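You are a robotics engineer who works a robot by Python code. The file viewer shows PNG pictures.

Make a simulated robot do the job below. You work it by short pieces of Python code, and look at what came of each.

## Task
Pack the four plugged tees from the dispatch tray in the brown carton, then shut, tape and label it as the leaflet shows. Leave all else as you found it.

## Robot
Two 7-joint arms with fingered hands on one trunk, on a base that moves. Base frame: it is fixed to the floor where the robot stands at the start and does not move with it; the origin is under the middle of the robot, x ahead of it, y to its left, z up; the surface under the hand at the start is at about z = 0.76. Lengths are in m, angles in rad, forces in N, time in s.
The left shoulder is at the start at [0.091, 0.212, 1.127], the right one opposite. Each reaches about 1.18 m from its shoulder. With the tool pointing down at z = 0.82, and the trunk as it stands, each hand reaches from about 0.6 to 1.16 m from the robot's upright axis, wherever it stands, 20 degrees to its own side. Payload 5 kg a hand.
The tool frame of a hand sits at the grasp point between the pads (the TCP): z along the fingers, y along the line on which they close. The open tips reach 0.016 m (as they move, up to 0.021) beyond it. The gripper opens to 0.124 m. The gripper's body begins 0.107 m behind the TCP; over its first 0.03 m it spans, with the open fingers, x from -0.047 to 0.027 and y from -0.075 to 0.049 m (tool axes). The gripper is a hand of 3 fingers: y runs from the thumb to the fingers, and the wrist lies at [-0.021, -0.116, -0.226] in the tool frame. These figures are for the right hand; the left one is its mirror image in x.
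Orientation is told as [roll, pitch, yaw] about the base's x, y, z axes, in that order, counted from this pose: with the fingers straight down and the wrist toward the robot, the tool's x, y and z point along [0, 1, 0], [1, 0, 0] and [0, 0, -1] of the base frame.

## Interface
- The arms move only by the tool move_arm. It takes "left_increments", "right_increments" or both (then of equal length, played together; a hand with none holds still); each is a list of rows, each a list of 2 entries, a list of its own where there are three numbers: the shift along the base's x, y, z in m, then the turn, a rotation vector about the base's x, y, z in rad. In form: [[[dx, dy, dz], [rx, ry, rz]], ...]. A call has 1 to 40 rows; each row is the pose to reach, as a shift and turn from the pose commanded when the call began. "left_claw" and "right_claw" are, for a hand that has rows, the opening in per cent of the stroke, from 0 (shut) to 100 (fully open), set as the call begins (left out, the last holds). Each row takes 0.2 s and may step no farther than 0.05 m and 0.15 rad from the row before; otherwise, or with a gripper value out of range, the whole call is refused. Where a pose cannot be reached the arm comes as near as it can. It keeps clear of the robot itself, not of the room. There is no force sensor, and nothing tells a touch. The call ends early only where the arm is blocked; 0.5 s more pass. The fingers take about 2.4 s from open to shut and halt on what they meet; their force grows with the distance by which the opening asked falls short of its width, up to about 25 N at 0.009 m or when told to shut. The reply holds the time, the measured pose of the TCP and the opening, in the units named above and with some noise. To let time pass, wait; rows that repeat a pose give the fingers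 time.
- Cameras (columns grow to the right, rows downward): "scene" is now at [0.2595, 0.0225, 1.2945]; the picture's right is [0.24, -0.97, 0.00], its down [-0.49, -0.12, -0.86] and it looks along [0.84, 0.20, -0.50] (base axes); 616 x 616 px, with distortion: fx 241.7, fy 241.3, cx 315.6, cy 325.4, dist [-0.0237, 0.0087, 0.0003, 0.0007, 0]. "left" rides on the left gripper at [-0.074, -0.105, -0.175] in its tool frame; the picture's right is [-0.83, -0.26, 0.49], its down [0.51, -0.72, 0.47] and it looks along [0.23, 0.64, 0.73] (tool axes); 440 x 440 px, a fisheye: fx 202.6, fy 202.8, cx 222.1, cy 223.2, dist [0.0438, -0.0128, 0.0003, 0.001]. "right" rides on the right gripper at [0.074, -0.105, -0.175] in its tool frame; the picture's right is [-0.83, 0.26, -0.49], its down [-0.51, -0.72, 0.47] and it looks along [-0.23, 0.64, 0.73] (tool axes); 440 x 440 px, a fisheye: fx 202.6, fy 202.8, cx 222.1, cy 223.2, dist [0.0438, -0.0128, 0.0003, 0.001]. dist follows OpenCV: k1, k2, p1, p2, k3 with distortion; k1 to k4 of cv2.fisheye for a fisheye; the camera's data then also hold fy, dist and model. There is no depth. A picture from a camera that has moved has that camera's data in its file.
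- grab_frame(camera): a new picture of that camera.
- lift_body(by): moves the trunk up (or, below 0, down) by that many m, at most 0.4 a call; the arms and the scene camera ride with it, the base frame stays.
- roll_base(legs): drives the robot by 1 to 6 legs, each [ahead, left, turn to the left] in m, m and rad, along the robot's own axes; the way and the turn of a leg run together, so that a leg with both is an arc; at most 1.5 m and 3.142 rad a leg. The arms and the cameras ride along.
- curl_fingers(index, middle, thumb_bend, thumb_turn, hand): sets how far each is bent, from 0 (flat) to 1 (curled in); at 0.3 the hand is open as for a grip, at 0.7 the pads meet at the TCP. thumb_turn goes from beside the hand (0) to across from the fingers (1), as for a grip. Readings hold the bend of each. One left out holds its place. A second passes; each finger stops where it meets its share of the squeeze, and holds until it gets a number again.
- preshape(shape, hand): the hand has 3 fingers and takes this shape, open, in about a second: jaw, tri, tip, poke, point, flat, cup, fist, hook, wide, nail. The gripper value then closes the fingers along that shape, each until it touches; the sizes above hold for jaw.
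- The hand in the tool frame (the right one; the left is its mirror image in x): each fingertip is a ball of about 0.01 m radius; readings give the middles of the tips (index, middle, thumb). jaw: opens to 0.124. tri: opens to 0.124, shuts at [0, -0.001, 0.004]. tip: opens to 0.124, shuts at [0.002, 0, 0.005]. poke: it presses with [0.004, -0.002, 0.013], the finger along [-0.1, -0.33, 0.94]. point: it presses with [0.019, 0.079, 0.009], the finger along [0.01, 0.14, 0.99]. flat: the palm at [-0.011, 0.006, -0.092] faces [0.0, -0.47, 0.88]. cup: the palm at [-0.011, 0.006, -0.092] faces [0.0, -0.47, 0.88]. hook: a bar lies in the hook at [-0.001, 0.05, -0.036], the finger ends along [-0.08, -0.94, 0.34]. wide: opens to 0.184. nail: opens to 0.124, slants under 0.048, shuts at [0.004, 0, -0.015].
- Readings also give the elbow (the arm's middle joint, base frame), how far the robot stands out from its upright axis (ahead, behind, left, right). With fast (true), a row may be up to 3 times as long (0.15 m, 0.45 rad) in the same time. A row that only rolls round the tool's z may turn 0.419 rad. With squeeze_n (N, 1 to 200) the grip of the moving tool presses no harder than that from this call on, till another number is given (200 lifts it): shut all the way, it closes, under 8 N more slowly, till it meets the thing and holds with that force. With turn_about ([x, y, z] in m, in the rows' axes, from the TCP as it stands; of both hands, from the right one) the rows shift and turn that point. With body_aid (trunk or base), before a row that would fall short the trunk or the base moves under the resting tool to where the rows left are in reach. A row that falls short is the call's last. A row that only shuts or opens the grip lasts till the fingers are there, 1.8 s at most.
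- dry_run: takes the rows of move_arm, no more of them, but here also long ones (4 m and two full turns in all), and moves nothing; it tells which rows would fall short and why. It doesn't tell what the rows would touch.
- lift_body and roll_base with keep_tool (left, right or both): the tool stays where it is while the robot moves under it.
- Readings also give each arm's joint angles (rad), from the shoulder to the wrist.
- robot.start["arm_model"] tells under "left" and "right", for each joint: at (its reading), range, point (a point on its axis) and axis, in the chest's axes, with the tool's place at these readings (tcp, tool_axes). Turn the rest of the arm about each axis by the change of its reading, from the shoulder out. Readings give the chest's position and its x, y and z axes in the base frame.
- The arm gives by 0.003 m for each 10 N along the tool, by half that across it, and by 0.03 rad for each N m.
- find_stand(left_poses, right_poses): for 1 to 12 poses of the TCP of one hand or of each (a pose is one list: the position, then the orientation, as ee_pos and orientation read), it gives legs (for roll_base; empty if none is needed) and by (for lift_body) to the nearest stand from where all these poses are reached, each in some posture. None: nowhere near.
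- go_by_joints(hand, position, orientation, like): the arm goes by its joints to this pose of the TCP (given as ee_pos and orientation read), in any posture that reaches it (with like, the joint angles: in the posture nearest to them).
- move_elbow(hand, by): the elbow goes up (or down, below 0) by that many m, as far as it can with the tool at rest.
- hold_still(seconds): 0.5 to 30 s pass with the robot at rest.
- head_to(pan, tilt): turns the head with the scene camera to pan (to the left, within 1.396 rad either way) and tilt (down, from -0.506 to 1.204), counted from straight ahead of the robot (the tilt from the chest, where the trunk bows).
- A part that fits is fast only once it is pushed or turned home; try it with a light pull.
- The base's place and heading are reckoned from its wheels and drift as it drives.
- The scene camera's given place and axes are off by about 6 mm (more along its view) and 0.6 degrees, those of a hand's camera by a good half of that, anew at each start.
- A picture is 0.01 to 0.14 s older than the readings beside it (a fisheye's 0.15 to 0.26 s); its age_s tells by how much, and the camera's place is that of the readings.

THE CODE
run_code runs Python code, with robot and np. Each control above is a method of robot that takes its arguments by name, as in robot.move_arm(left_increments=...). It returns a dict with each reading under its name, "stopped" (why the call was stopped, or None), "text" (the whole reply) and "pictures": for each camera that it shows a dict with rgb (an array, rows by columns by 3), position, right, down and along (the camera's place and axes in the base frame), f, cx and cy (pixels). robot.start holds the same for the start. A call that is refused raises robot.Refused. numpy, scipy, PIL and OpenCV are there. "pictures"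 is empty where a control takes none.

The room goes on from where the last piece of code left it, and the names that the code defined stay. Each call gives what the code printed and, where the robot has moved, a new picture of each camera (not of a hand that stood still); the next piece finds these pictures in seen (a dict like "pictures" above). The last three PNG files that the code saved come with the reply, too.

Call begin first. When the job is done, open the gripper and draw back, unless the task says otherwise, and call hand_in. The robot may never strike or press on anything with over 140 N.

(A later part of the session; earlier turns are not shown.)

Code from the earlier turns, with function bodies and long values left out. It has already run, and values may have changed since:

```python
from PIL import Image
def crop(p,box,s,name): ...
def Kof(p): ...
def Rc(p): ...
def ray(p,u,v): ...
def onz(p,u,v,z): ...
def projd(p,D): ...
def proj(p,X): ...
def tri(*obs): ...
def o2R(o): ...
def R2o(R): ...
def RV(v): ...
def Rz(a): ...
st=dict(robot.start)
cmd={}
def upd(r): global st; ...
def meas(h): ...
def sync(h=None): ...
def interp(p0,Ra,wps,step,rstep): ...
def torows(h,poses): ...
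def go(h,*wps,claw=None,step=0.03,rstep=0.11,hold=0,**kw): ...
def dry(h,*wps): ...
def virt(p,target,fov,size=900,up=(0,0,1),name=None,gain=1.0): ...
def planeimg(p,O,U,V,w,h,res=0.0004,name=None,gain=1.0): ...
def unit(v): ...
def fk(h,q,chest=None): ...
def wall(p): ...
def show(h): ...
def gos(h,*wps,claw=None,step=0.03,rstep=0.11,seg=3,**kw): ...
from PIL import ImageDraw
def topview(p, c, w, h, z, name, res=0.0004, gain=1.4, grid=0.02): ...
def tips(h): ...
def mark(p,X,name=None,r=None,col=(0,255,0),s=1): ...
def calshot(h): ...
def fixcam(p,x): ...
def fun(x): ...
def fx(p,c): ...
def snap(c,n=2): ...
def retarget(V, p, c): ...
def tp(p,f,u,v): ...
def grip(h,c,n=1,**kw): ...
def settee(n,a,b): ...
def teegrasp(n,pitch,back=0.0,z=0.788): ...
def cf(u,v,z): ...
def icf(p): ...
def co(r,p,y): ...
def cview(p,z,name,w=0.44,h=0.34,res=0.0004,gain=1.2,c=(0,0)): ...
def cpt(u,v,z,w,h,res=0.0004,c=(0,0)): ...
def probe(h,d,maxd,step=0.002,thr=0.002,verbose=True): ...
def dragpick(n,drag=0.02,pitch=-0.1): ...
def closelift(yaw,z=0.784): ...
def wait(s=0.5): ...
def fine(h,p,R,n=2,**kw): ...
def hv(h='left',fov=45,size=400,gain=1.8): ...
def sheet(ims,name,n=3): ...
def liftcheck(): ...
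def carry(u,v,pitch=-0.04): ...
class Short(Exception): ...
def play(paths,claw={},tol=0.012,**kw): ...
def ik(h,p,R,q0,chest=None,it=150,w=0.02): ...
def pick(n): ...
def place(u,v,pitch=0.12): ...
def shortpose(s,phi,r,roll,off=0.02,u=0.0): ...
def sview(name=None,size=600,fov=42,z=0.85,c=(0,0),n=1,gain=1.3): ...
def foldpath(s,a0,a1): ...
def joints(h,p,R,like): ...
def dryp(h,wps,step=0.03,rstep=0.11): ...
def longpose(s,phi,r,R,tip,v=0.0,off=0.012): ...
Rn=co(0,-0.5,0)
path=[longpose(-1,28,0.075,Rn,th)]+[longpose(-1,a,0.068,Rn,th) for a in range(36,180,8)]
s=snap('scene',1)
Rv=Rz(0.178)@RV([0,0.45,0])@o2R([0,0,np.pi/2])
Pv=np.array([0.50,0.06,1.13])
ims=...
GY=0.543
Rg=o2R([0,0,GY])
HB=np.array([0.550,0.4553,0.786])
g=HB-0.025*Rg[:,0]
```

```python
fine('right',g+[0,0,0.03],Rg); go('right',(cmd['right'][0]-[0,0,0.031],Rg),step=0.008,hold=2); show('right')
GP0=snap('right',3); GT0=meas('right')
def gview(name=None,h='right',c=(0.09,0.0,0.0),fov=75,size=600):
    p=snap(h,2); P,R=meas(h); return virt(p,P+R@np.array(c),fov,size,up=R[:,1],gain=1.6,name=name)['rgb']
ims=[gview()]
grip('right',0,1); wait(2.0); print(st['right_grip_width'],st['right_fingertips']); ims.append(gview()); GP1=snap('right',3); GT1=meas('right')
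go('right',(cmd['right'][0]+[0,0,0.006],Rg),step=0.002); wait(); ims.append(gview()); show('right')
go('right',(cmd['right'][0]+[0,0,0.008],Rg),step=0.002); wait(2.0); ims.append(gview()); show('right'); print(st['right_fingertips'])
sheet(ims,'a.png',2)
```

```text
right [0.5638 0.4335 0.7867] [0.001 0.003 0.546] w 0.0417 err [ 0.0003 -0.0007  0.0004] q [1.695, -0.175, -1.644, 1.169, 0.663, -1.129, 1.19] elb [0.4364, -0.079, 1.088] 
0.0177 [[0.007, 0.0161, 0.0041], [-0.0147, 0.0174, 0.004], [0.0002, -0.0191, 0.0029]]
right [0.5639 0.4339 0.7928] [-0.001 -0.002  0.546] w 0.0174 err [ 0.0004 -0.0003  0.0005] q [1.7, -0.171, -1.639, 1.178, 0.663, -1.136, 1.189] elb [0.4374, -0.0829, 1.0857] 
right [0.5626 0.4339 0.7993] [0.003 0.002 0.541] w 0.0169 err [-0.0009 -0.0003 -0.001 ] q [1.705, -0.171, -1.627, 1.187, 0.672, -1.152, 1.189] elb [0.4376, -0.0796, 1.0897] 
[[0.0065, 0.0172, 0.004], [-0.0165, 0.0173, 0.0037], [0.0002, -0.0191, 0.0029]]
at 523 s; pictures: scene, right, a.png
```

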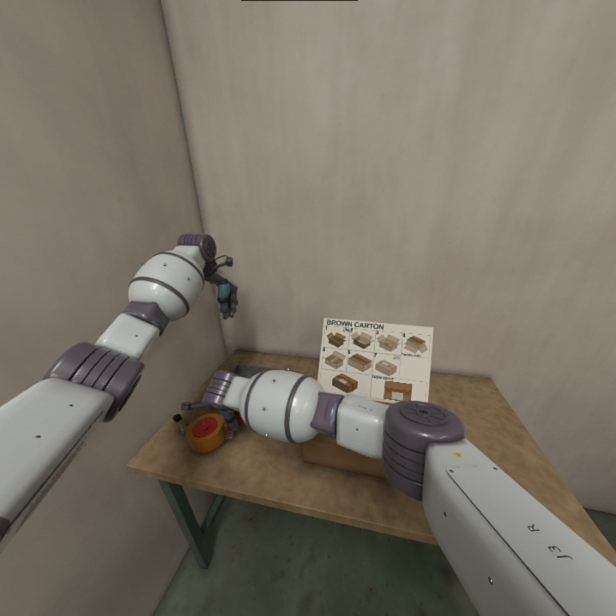

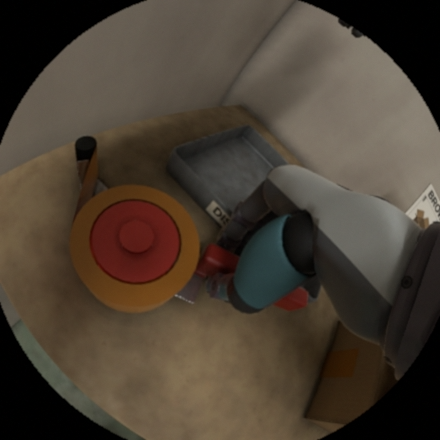

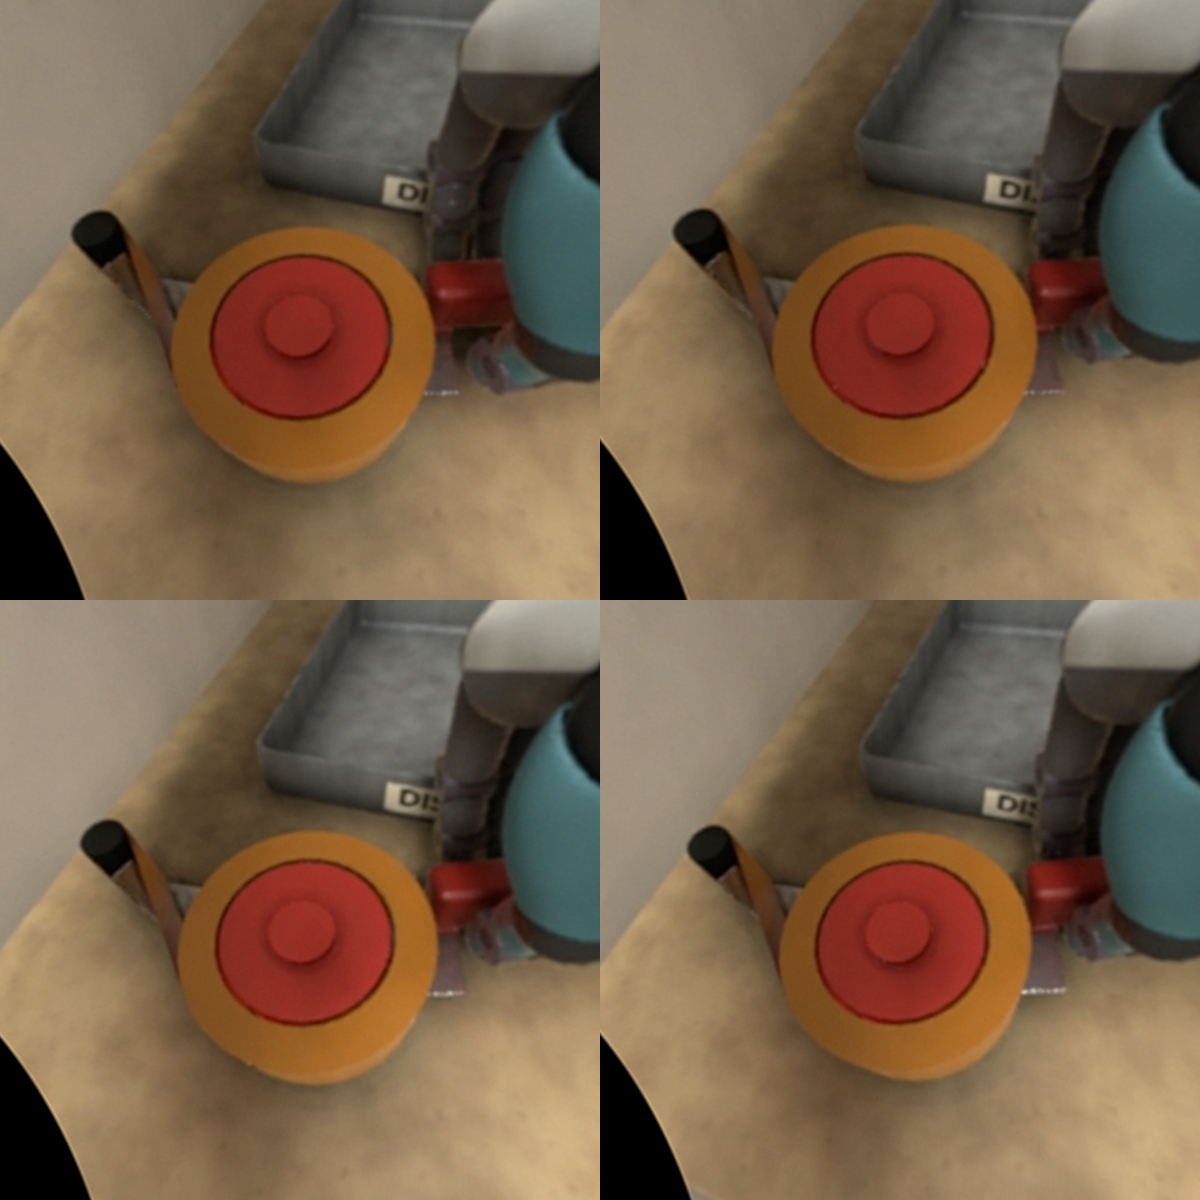

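```python
go('right',(cmd['right'][0]-[0,0,0.013],Rg),step=0.003,hold=1); grip('right',36,2); wait()
go('right',(cmd['right'][0]+[0,0,0.09],Rg),step=0.02); wait()
p=snap('right',3); tv=topview(p,(0.53,0.48),0.36,0.22,0.811,'a.png',0.0003)
go('right',(cmd['right'][0]+[0,0,0.07],Rg),([0.63,0.15,1.02],Rg),step=0.03); show('right')
upd(robot.preshape(shape='wide',hand='left')); sync()
RL=o2R([0,0,GY-np.radians(25)])
upd(robot.move_elbow(hand='left',by=-0.08))
print(gos('left',([0.60,0.52,1.0],RL),([0.53,0.53,0.93],RL),claw=75,seg=3)); wait(1.0); show('left'); print(st['left_fingertips'])
p=snap('left',3); tv=topview(p,(0.53,0.48),0.36,0.22,0.811,'b.png',0.0003)
```

```text
a.png origin [0.64  0.66  0.811] res 0.0003
right [0.6292 0.1488 1.0206] [0.01  0.003 0.548] w 0.0466 err [-0.0008 -0.0012  0.0006] q [1.911, 0.45, -1.417, 1.826, 0.946, -1.337, 1.026] elb [0.4947, -0.3687, 1.1938] 
True
left [0.5308 0.5307 0.9314] [0.001 0.    0.105] w 0.136 err [0.0008 0.0007 0.0014] q [0.848, 0.543, 0.258, 1.84, 0.63, -1.676, -0.131] elb [0.0849, 0.4262, 0.8816] wall 0.249 0.196
[[-0.0091, 0.0782, -0.0003], [0.0157, 0.0786, 0.0005], [0.0005, -0.0794, -0.001]]
b.png origin [0.64  0.66  0.811] res 0.0003
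at 539 s; pictures: scene, right, left, a.png, b.png
```

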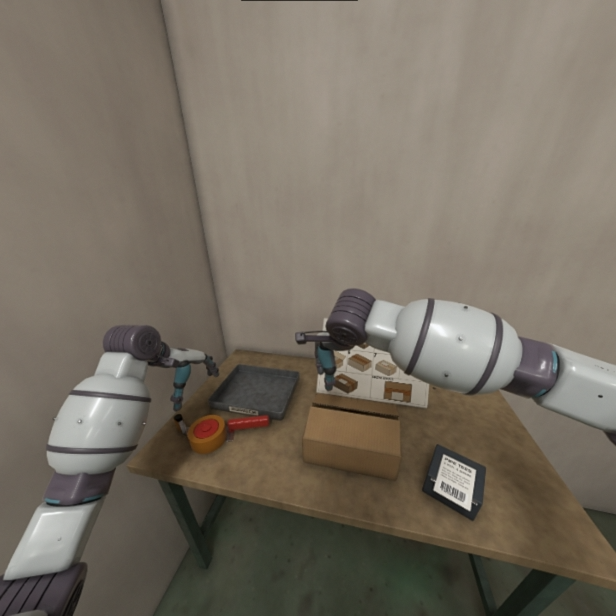

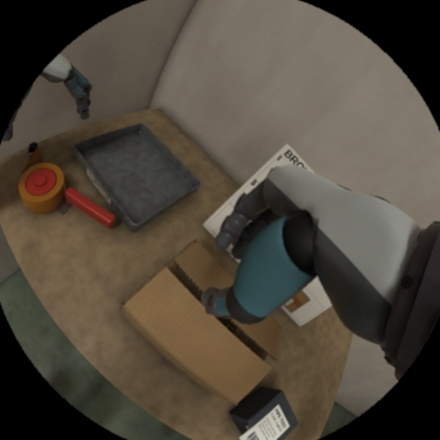

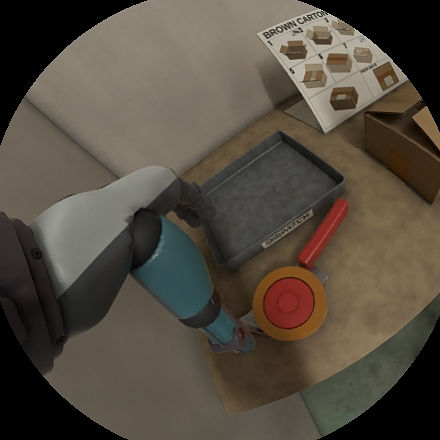

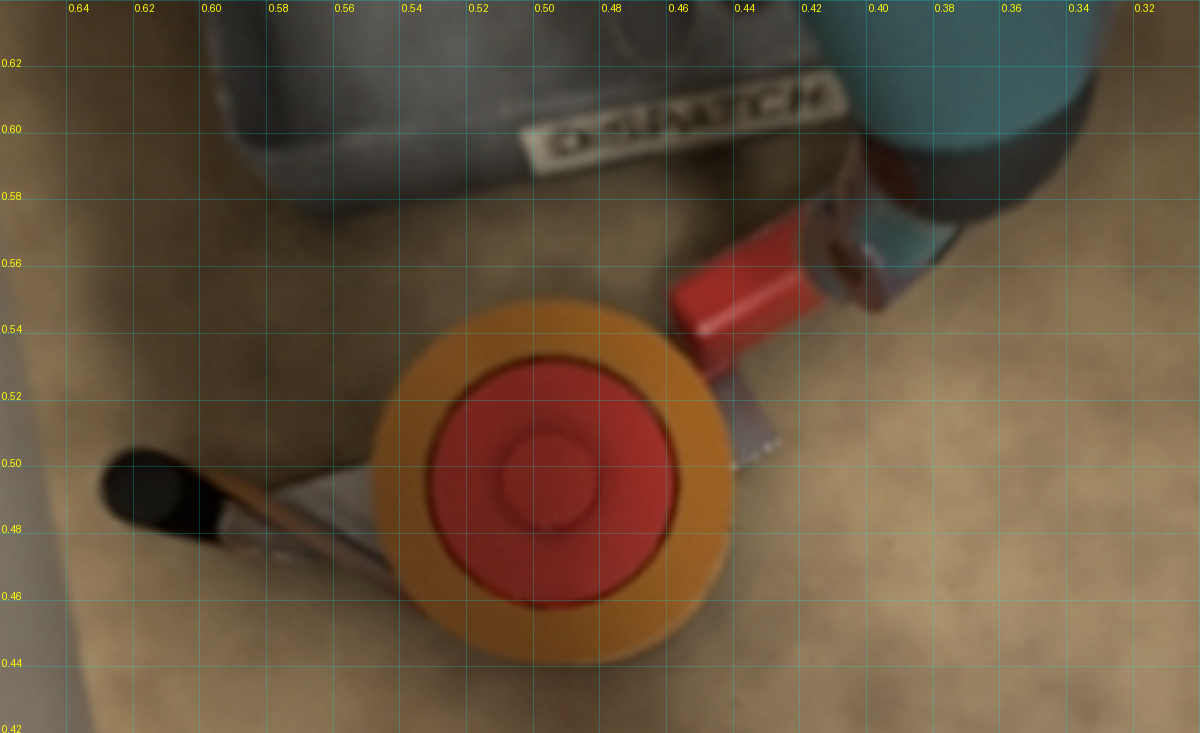

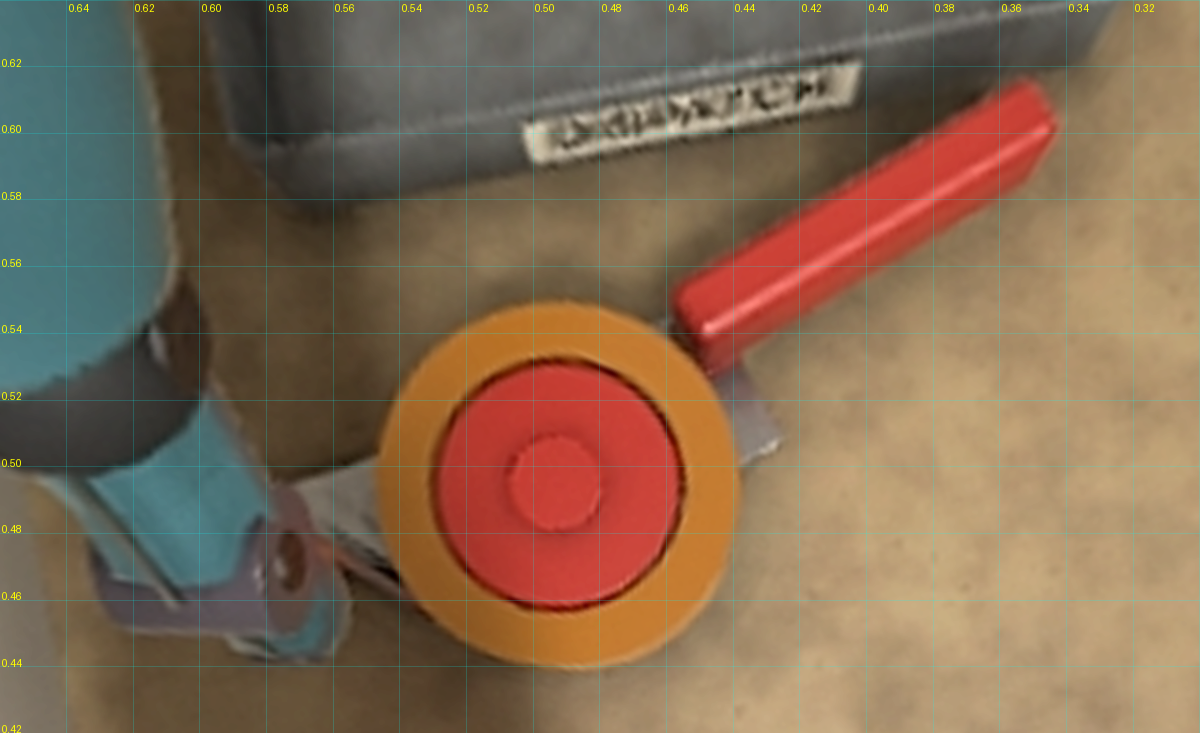

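```python
RC0=np.array([0.4945,0.4932,0.788]); gl=RC0-0.0018*RL[:,0]
gos('left',(gl+[0,0,0.08],RL),claw=72); fine('left',gl+[0,0,0.05],RL)
go('left',(cmd['left'][0]-[0,0,0.05],RL),step=0.01,hold=2); show('left')
ims=[gview(h='left',c=(-0.03,0,0),fov=70)]
grip('left',0,1); wait(2.5); print(st['left_grip_width'],st['left_fingertips']); ims.append(gview(h='left',c=(-0.03,0,0),fov=70)); GL_grasp=meas('left')
go('left',(cmd['left'][0]+[0,0,0.006],RL),step=0.002); wait(); ims.append(gview(h='left',c=(-0.03,0,0),fov=70))
go('left',(cmd['left'][0]+[0,0,0.008],RL),step=0.002); wait(3.0); ims.append(gview(h='left',c=(-0.03,0,0),fov=70)); show('left'); print(st['left_fingertips'])
sheet(ims,'a.png',2)
```

```text
left [0.4941 0.4916 0.79  ] [-0.001  0.001  0.104] w 0.1318 err [0.0006 0.0005 0.0023] q [0.593, 0.442, 0.274, 1.88, 0.562, -1.457, -0.171] elb [-0.0005, 0.3686, 0.8218] wall 0.291 0.227
0.1146 [[-0.0083, 0.0717, 0.0041], [0.0165, 0.0624, 0.0053], [0.0014, -0.0635, 0.0042]]
left [0.4934 0.49   0.804 ] [0.002 0.004 0.103] w 0.1108 err [-0.0001 -0.0011  0.0023] q [0.606, 0.45, 0.276, 1.895, 0.569, -1.485, -0.159] elb [0.0028, 0.3747, 0.8249] wall 0.287 0.227
[[-0.0084, 0.0688, 0.0035], [0.0157, 0.0608, 0.0061], [0.0004, -0.0639, 0.0036]]
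at 553 s; pictures: scene, left, a.png
```

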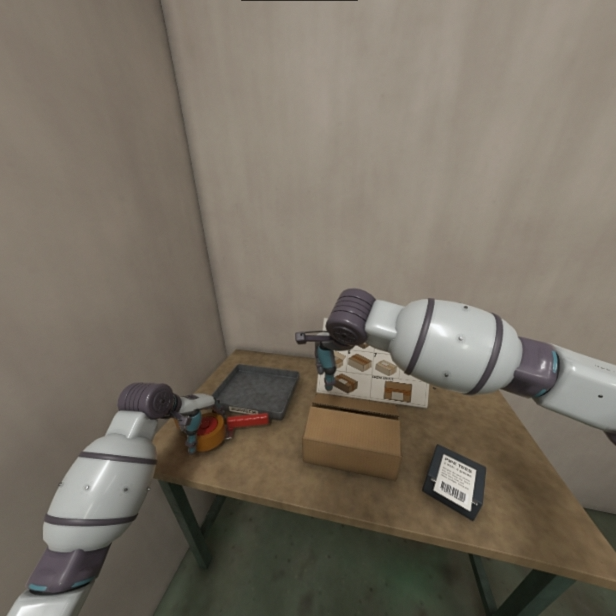

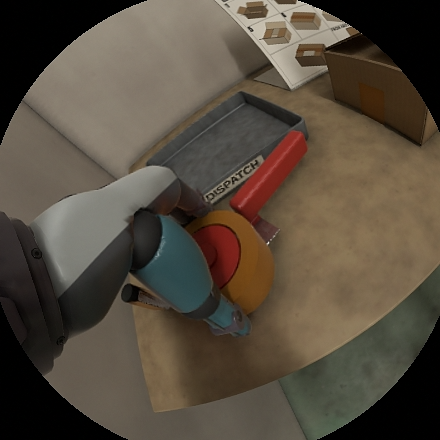

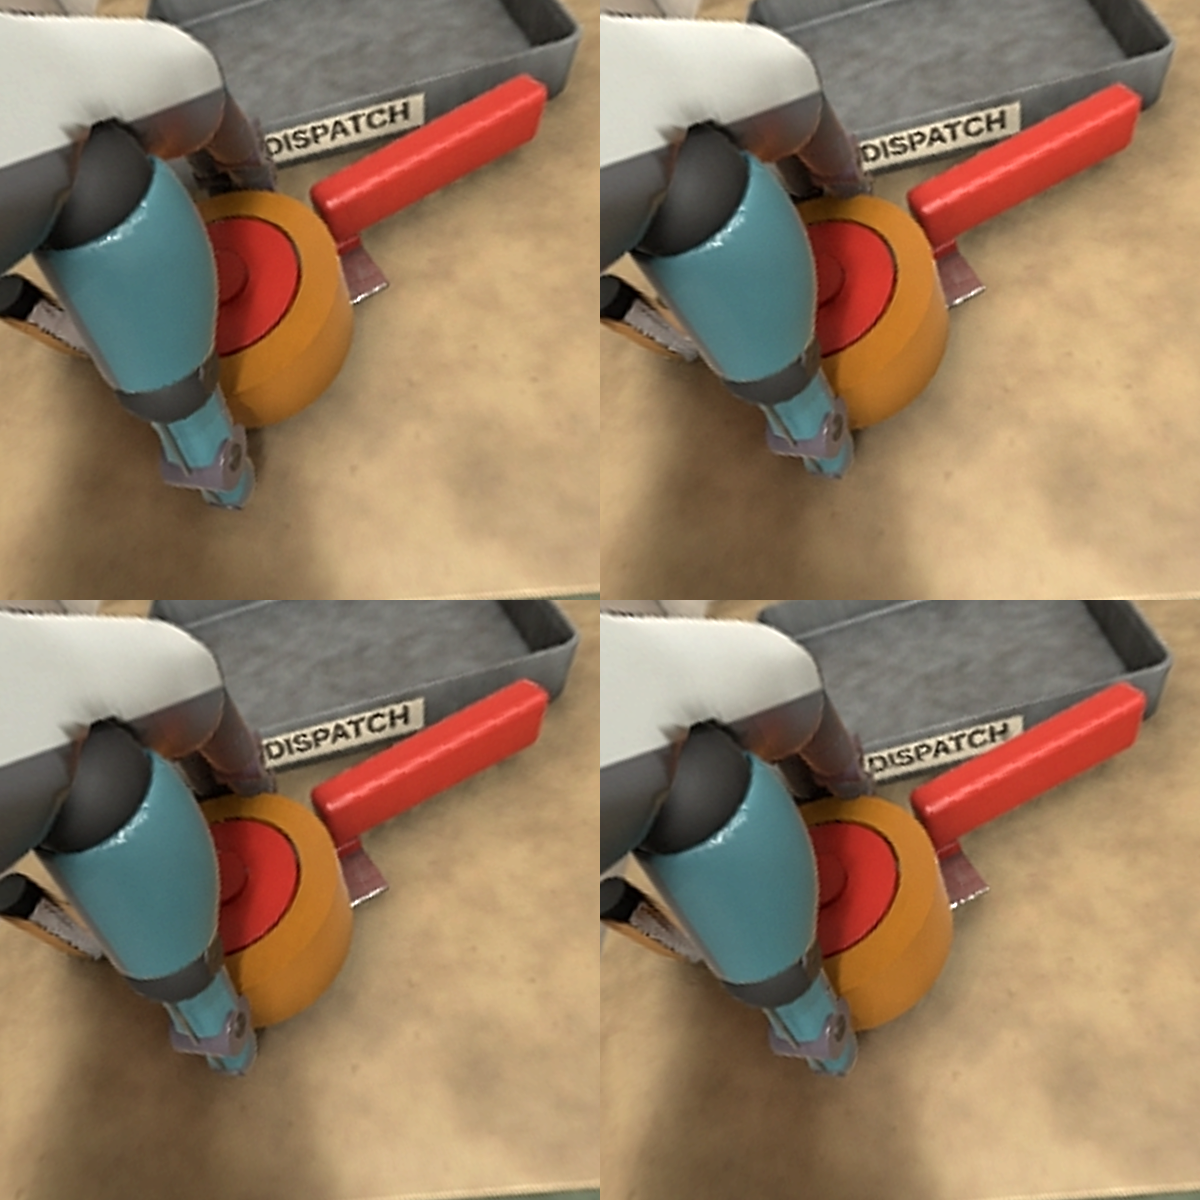

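```python
ims=[]
for i in range(3):
    wait(2.0); print(st['left_grip_width'],st['left_fingertips'],st['left_bend']); ims.append(gview(h='left',c=(-0.03,0,0),fov=70))
p=snap('right',3); ims.append(virt(p,[0.52,0.48,0.8],35,600,gain=1.7)['rgb'])
sheet(ims,'a.png',2)
```

```text
0.1131 [[-0.0092, 0.0716, 0.0038], [0.0157, 0.0608, 0.0061], [0.0013, -0.0641, 0.0035]] [0.3, 0.37, 0.34, 0.98]
0.1098 [[-0.0085, 0.0687, 0.0049], [0.0162, 0.0608, 0.0059], [0.0004, -0.063, 0.0044]] [0.33, 0.37, 0.34, 0.98]
0.1105 [[-0.0085, 0.0687, 0.0049], [0.0152, 0.0608, 0.006], [0.0002, -0.0649, 0.0036]] [0.33, 0.37, 0.34, 0.98]
at 559 s; pictures: scene, a.png
```

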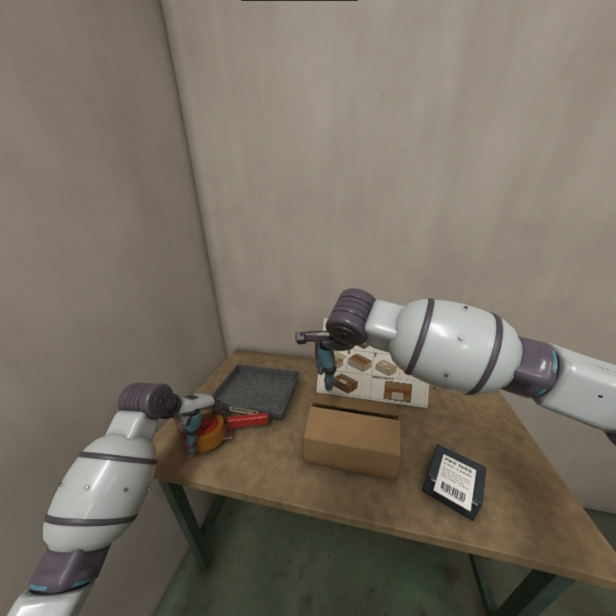

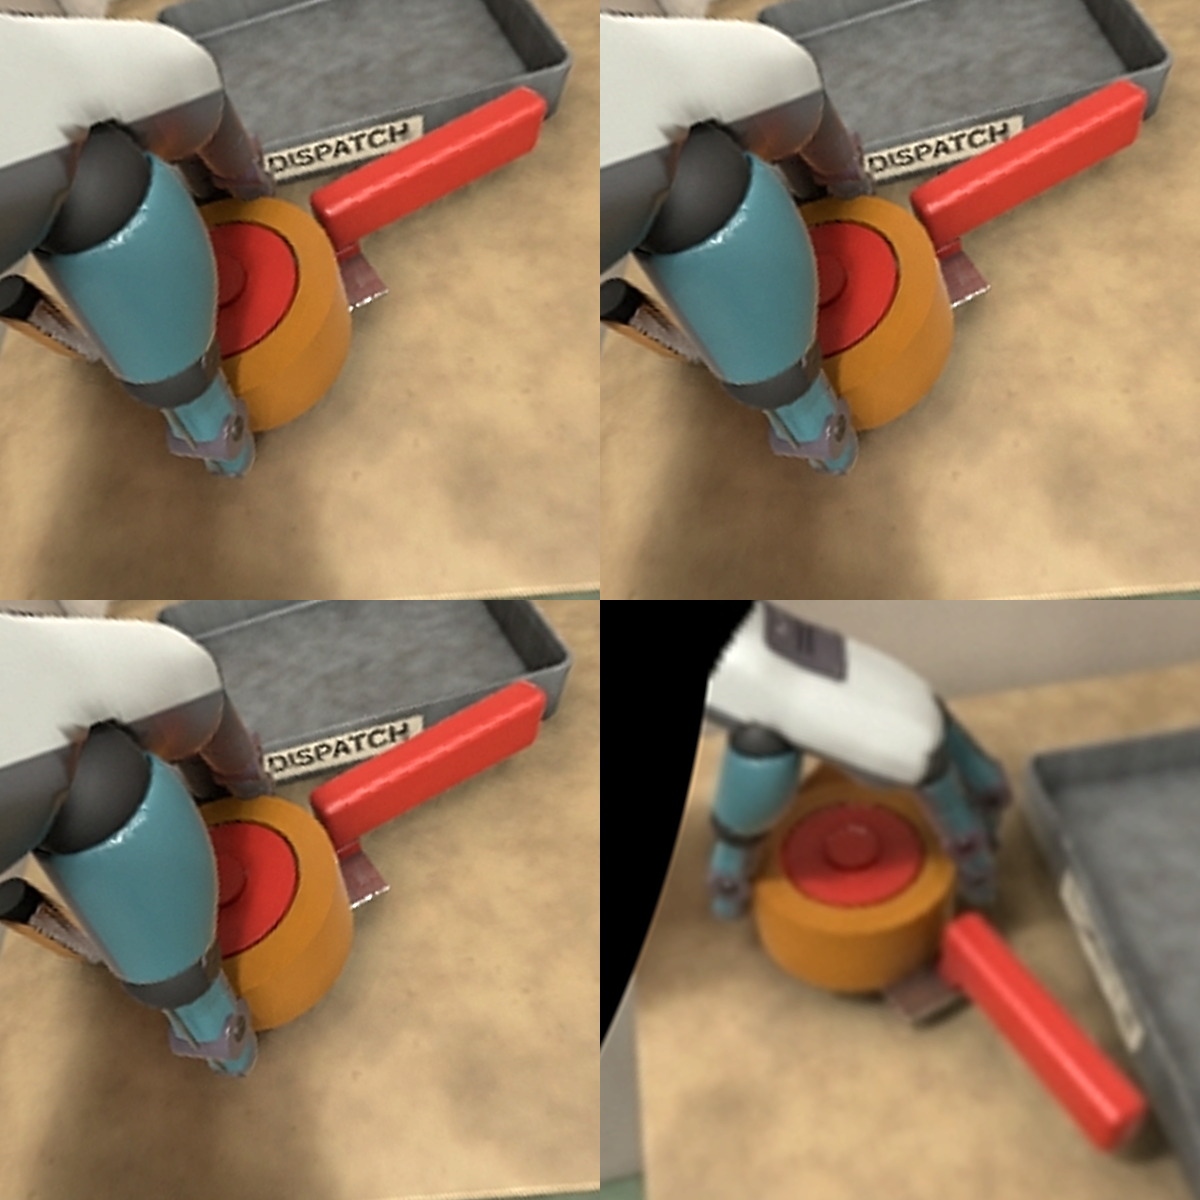

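```python
q=cmd['left'][0].copy(); q[2]=0.903
go('left',(q,RL),step=0.006); wait(); show('left'); print(st['left_fingertips'])
def hpose(s,dz=0.0,hb=None,R=None):
    hb=HBn if hb is None else hb; R=Rg if R is None else R
    return hb-s*R[:,0]-R@[0,0.018,-0.066]+[0,0,dz],R
HBn=HB+[0,0,meas('left')[0][2]-0.790]
sync('right'); go('right',hpose(0.17,0.16),claw=66,step=0.03); wait(); show('right')
pl=snap('left',3); pr=snap('right',3)
tv=topview(pl,(0.55,0.44),0.30,0.22,HBn[2]+0.015,'a.png',0.0003); topview(pr,(0.55,0.44),0.30,0.22,HBn[2]+0.015,'b.png',0.0003)
s=snap('scene',3); virt(s,HBn,30,700,name='c.png',gain=1.4);
```

```text
left [0.4939 0.4919 0.9044] [-0.004  0.     0.103] w 0.1104 err [0.0004 0.0008 0.0014] q [0.728, 0.503, 0.288, 1.972, 0.62, -1.677, -0.094] elb [0.0449, 0.4028, 0.8543] wall 0.265 0.227
[[-0.0085, 0.0687, 0.0049], [0.0152, 0.0608, 0.006], [0.0011, -0.0631, 0.0037]]
right [0.618  0.3034 0.9945] [-0.001  0.     0.536] w 0.0813 err [-0.0044  0.0029  0.0001] q [1.906, 0.131, -1.463, 1.541, 0.874, -1.335, 1.084] elb [0.5012, -0.214, 1.1909] 
a.png origin [0.66   0.59   0.9154] res 0.0003
b.png origin [0.66   0.59   0.9154] res 0.0003
at 566 s; pictures: scene, right, left, a.png, b.png, c.png
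```

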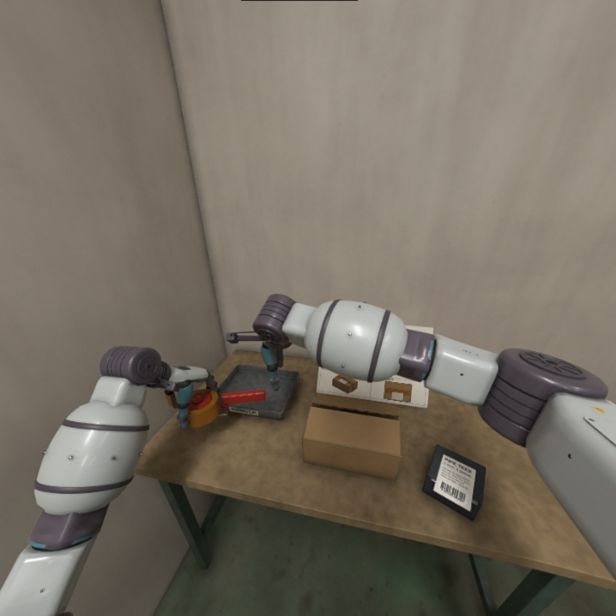

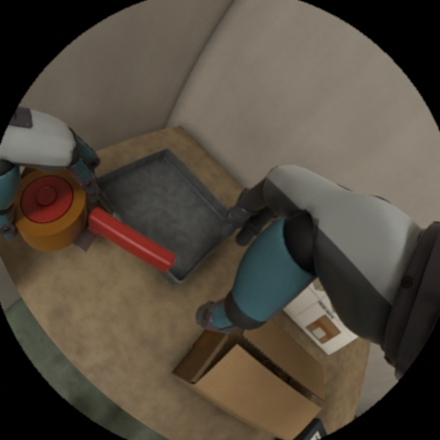

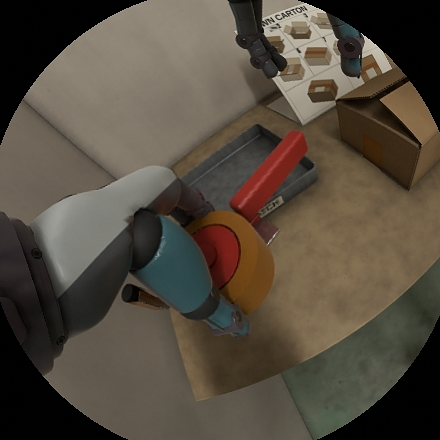

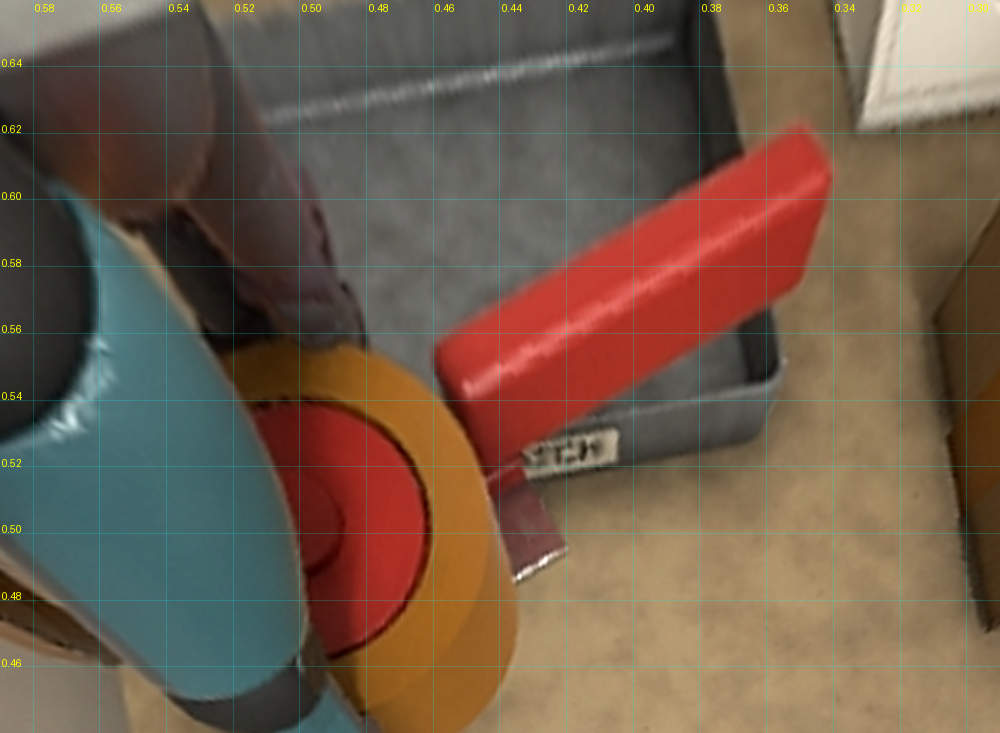

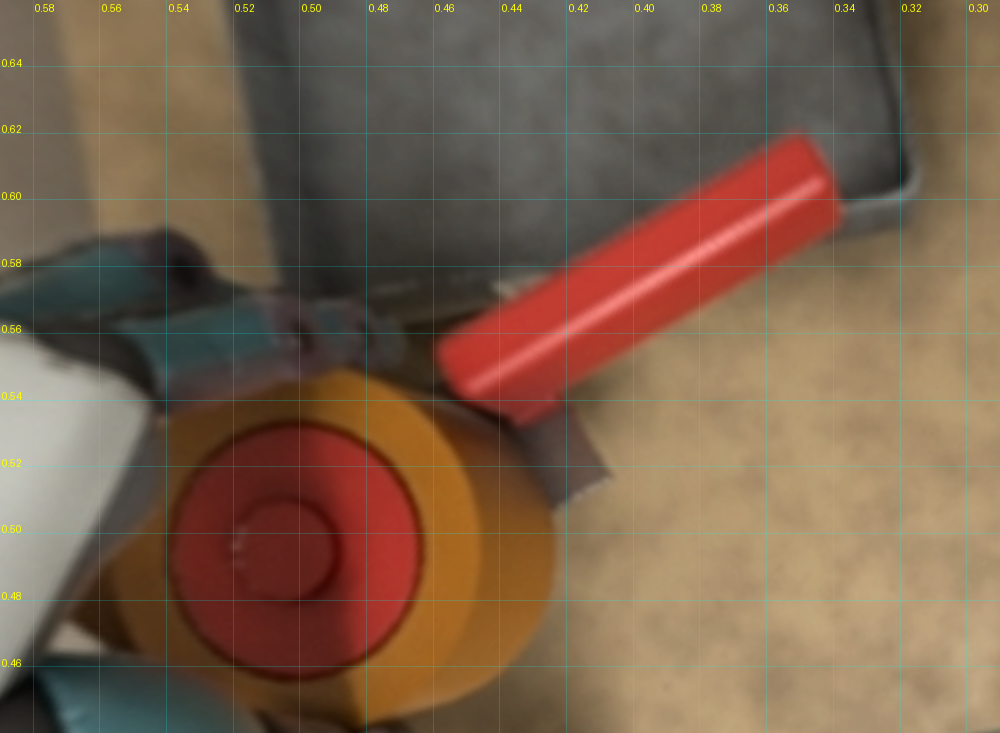

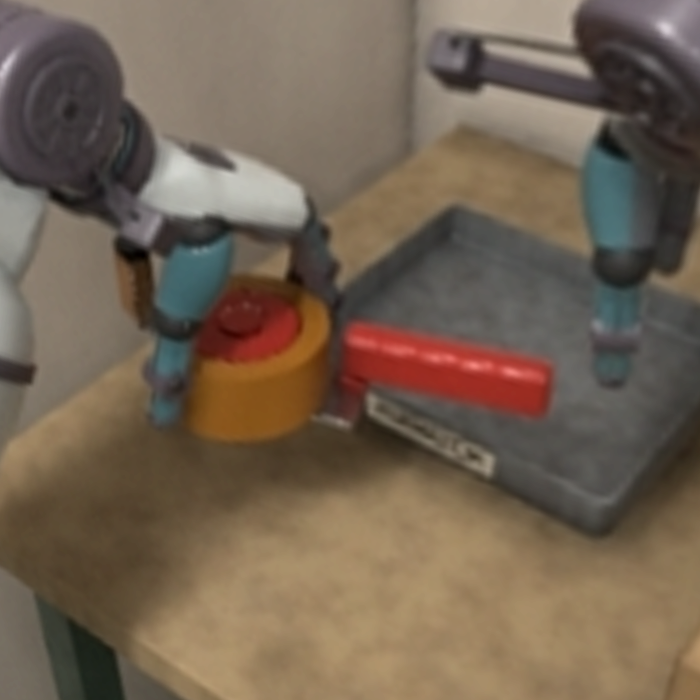

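```python
HBn=np.array([0.5492,0.4545,0.8994]); Rg=o2R([0,0,0.525]); sync('right')
go('right',hpose(0.135,0.12),hpose(0.135,0.015),step=0.02,hold=1); show('right')
ims=[gview(h='left',c=(-0.08,0.04,0),fov=70)]
go('right',hpose(0.08,0.012),step=0.01,hold=1); show('right'); show('left')
ims.append(gview(h='left',c=(-0.08,0.04,0),fov=70)); ims.append(gview(c=(0.05,0.0,-0.06),fov=80))
s=snap('scene',2); ims.append(virt(s,HBn+[0,0,0.04],32,600,gain=1.4)['rgb']); sheet(ims,'a.png',2)
```

```text
right [0.606 0.326 0.85 ] [-0.001  0.003  0.531] w 0.0813 err [ 0.0047 -0.0027  0.0016] q [1.758, 0.072, -1.578, 1.45, 0.71, -1.211, 1.162] elb [0.4788, -0.1911, 1.1128] 
right [0.5769 0.3739 0.8453] [-0.001  0.003  0.531] w 0.0813 err [ 0.0032 -0.0024 -0.0001] q [1.751, -0.03, -1.583, 1.386, 0.695, -1.234, 1.194] elb [0.4686, -0.144, 1.1063] 
left [0.4929 0.4903 0.9043] [-0.004  0.     0.103] w 0.1106 err [-0.0006 -0.0008  0.0013] q [0.728, 0.504, 0.29, 1.972, 0.62, -1.679, -0.094] elb [0.0442, 0.4085, 0.8512] wall 0.265 0.226
at 571 s; pictures: scene, right, a.png
```

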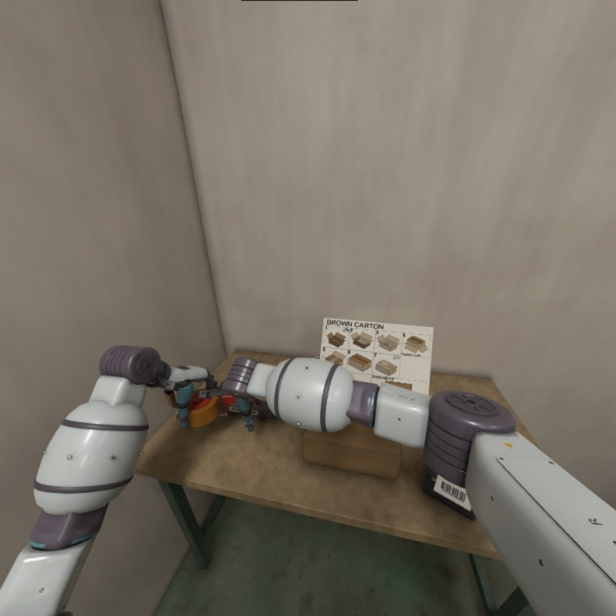

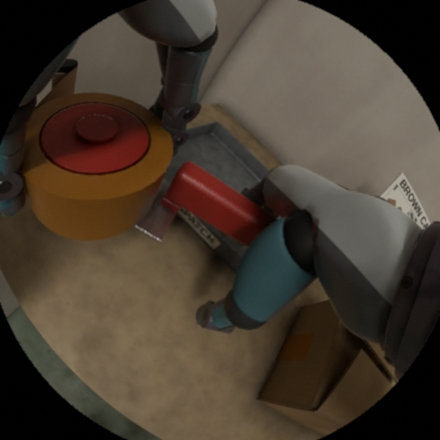

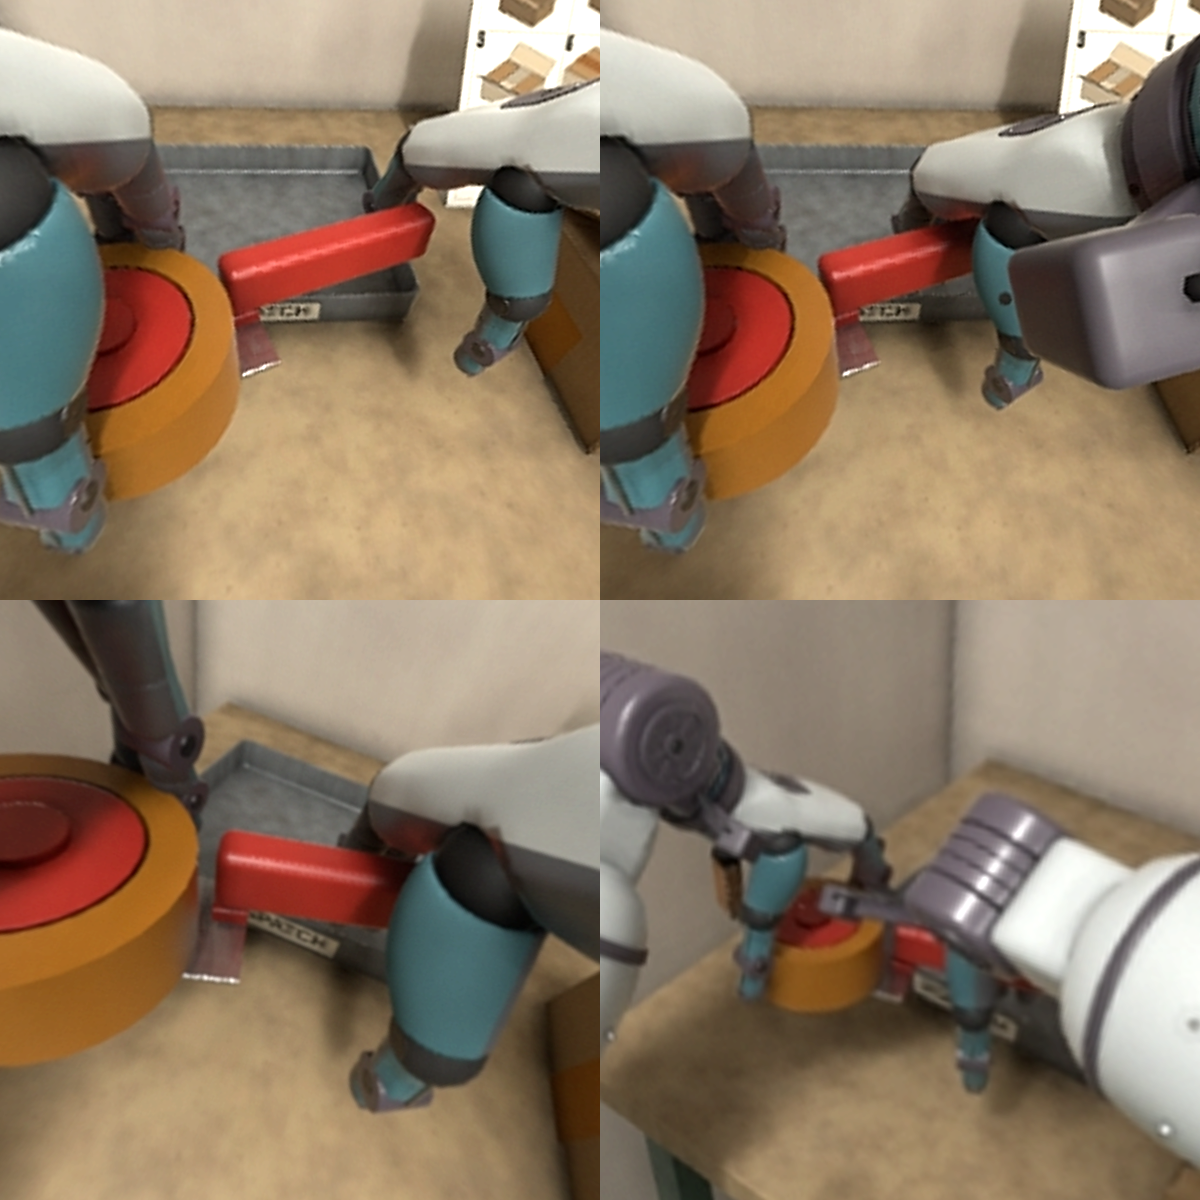

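```python
fine('right',*hpose(0.050,0.010)); go('right',(cmd['right'][0]-[0,0,0.008],Rg),step=0.003,hold=1); show('right'); show('left')
def hb_tool():
    P,R=meas('right'); return (HBn-P)@R
print(hb_tool())
def v3(): return [gview(h='left',c=(-0.08,0.04,0),fov=70,size=420),gview(c=(0.04,0.01,-0.06),fov=70,size=420)]
ims=v3()
for b in (0.65,0.8):
    upd(robot.curl_fingers(hand='right',index=b,middle=b)); print(st['right_bend'],st['right_fingertips']); ims+=v3()
sheet(ims,'a.png',2)
```

```text
right [0.5597 0.4026 0.837 ] [-0.001  0.004  0.531] w 0.0813 err [ 0.0045 -0.0015  0.002 ] q [1.735, -0.091, -1.593, 1.333, 0.679, -1.234, 1.21] elb [0.4563, -0.1144, 1.1056] 
left [0.4928 0.4905 0.9041] [-0.005  0.001  0.101] w 0.1106 err [-0.0007 -0.0006  0.0011] q [0.726, 0.504, 0.288, 1.972, 0.62, -1.677, -0.094] elb [0.0448, 0.4042, 0.8551] wall 0.264 0.226
[ 0.05    0.017  -0.0625]
[0.56, 0.64, 0.46, 0.99] [[0.0106, 0.0286, 0.0073], [-0.0154, 0.019, 0.0048], [0.0004, -0.0521, 0.0041]]
[0.61, 0.78, 0.5, 1.0] [[0.0091, 0.0217, 0.0069], [-0.014, -0.0103, -0.0145], [0.0004, -0.0521, 0.0041]]
at 577 s; pictures: scene, right, a.png
```

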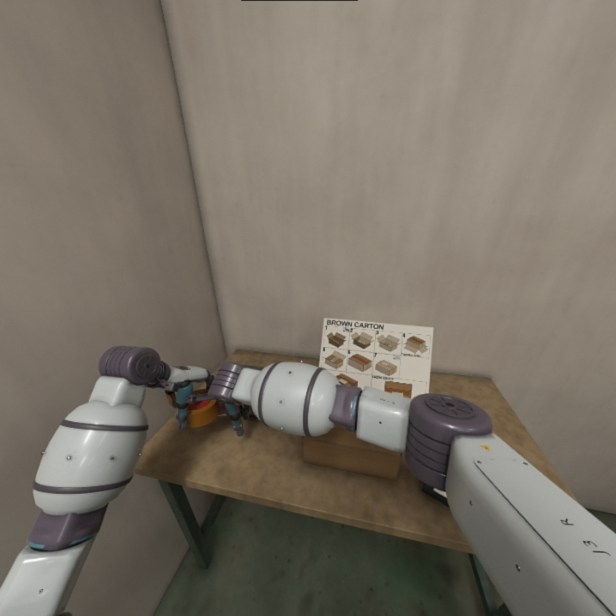

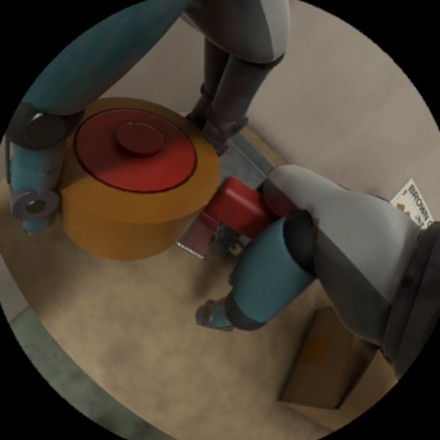

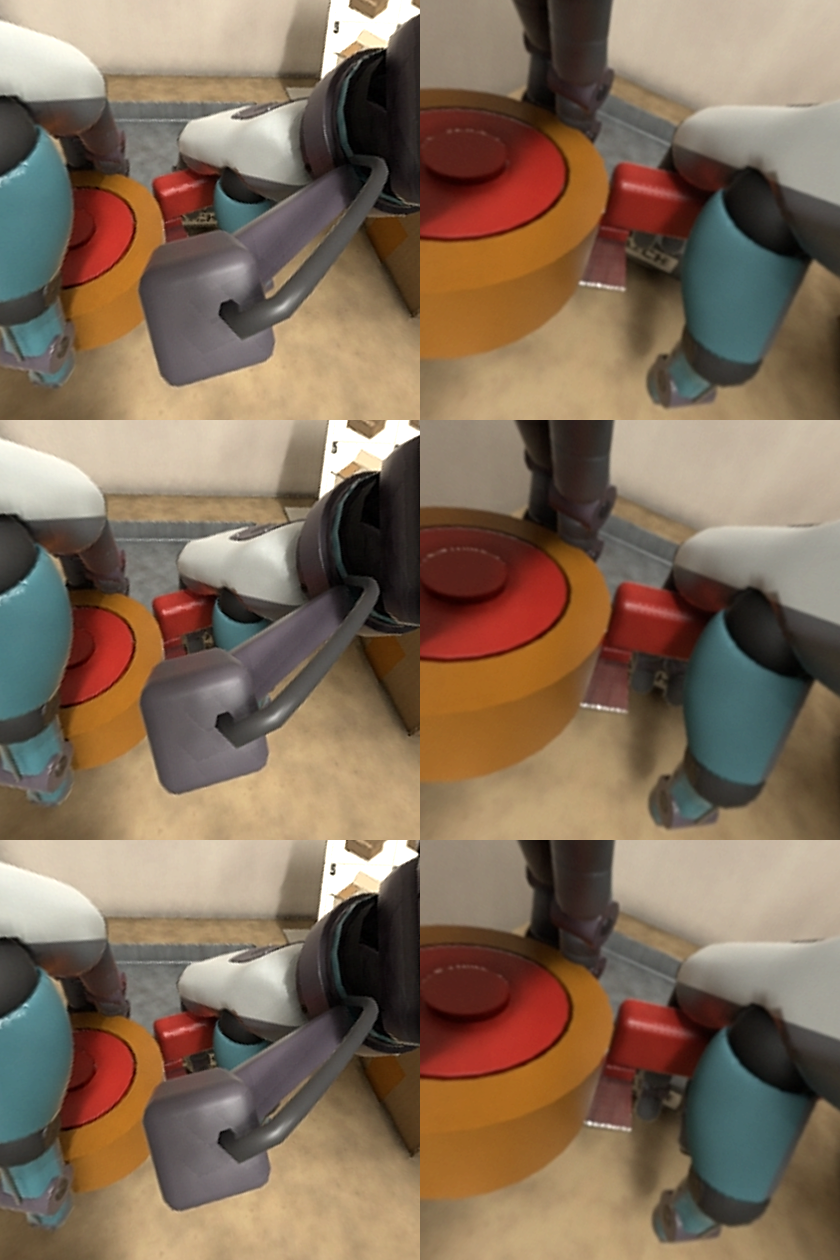

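```python
wait(1.0); print(st['right_bend'],st['right_fingertips'],st['left_fingertips']); show('right'); show('left')
p=snap('right',4); P,R=meas('right'); v=virt(p,P+R@[0.025,0.025,-0.045],45,800,up=-R[:,2],gain=2.6); A=mark(v,tips('right'),'a.png',0.009)
s=snap('scene',4); virt(s,HBn-[0,0.03,0.02],18,700,name='b.png',gain=1.8);
```

```text
[0.61, 0.8, 0.46, 1.0] [[0.0091, 0.0217, 0.0069], [-0.0142, -0.0105, -0.0198], [0.0004, -0.0521, 0.0041]] [[-0.0085, 0.0684, 0.0037], [0.0146, 0.0616, 0.0065], [0.0014, -0.063, 0.0035]]
right [0.5601 0.402  0.8362] [-0.001  0.007  0.528] w 0.0585 err [ 0.0049 -0.0021  0.0012] q [1.733, -0.093, -1.593, 1.328, 0.682, -1.236, 1.208] elb [0.4596, -0.1157, 1.1029] 
left [0.4923 0.4902 0.9044] [-0.007 -0.001  0.092] w 0.1107 err [-0.0012 -0.0009  0.0014] q [0.724, 0.504, 0.291, 1.972, 0.628, -1.676, -0.103] elb [0.0448, 0.4042, 0.8551] wall 0.264 0.225
at 578 s; pictures: scene, a.png, b.png
```

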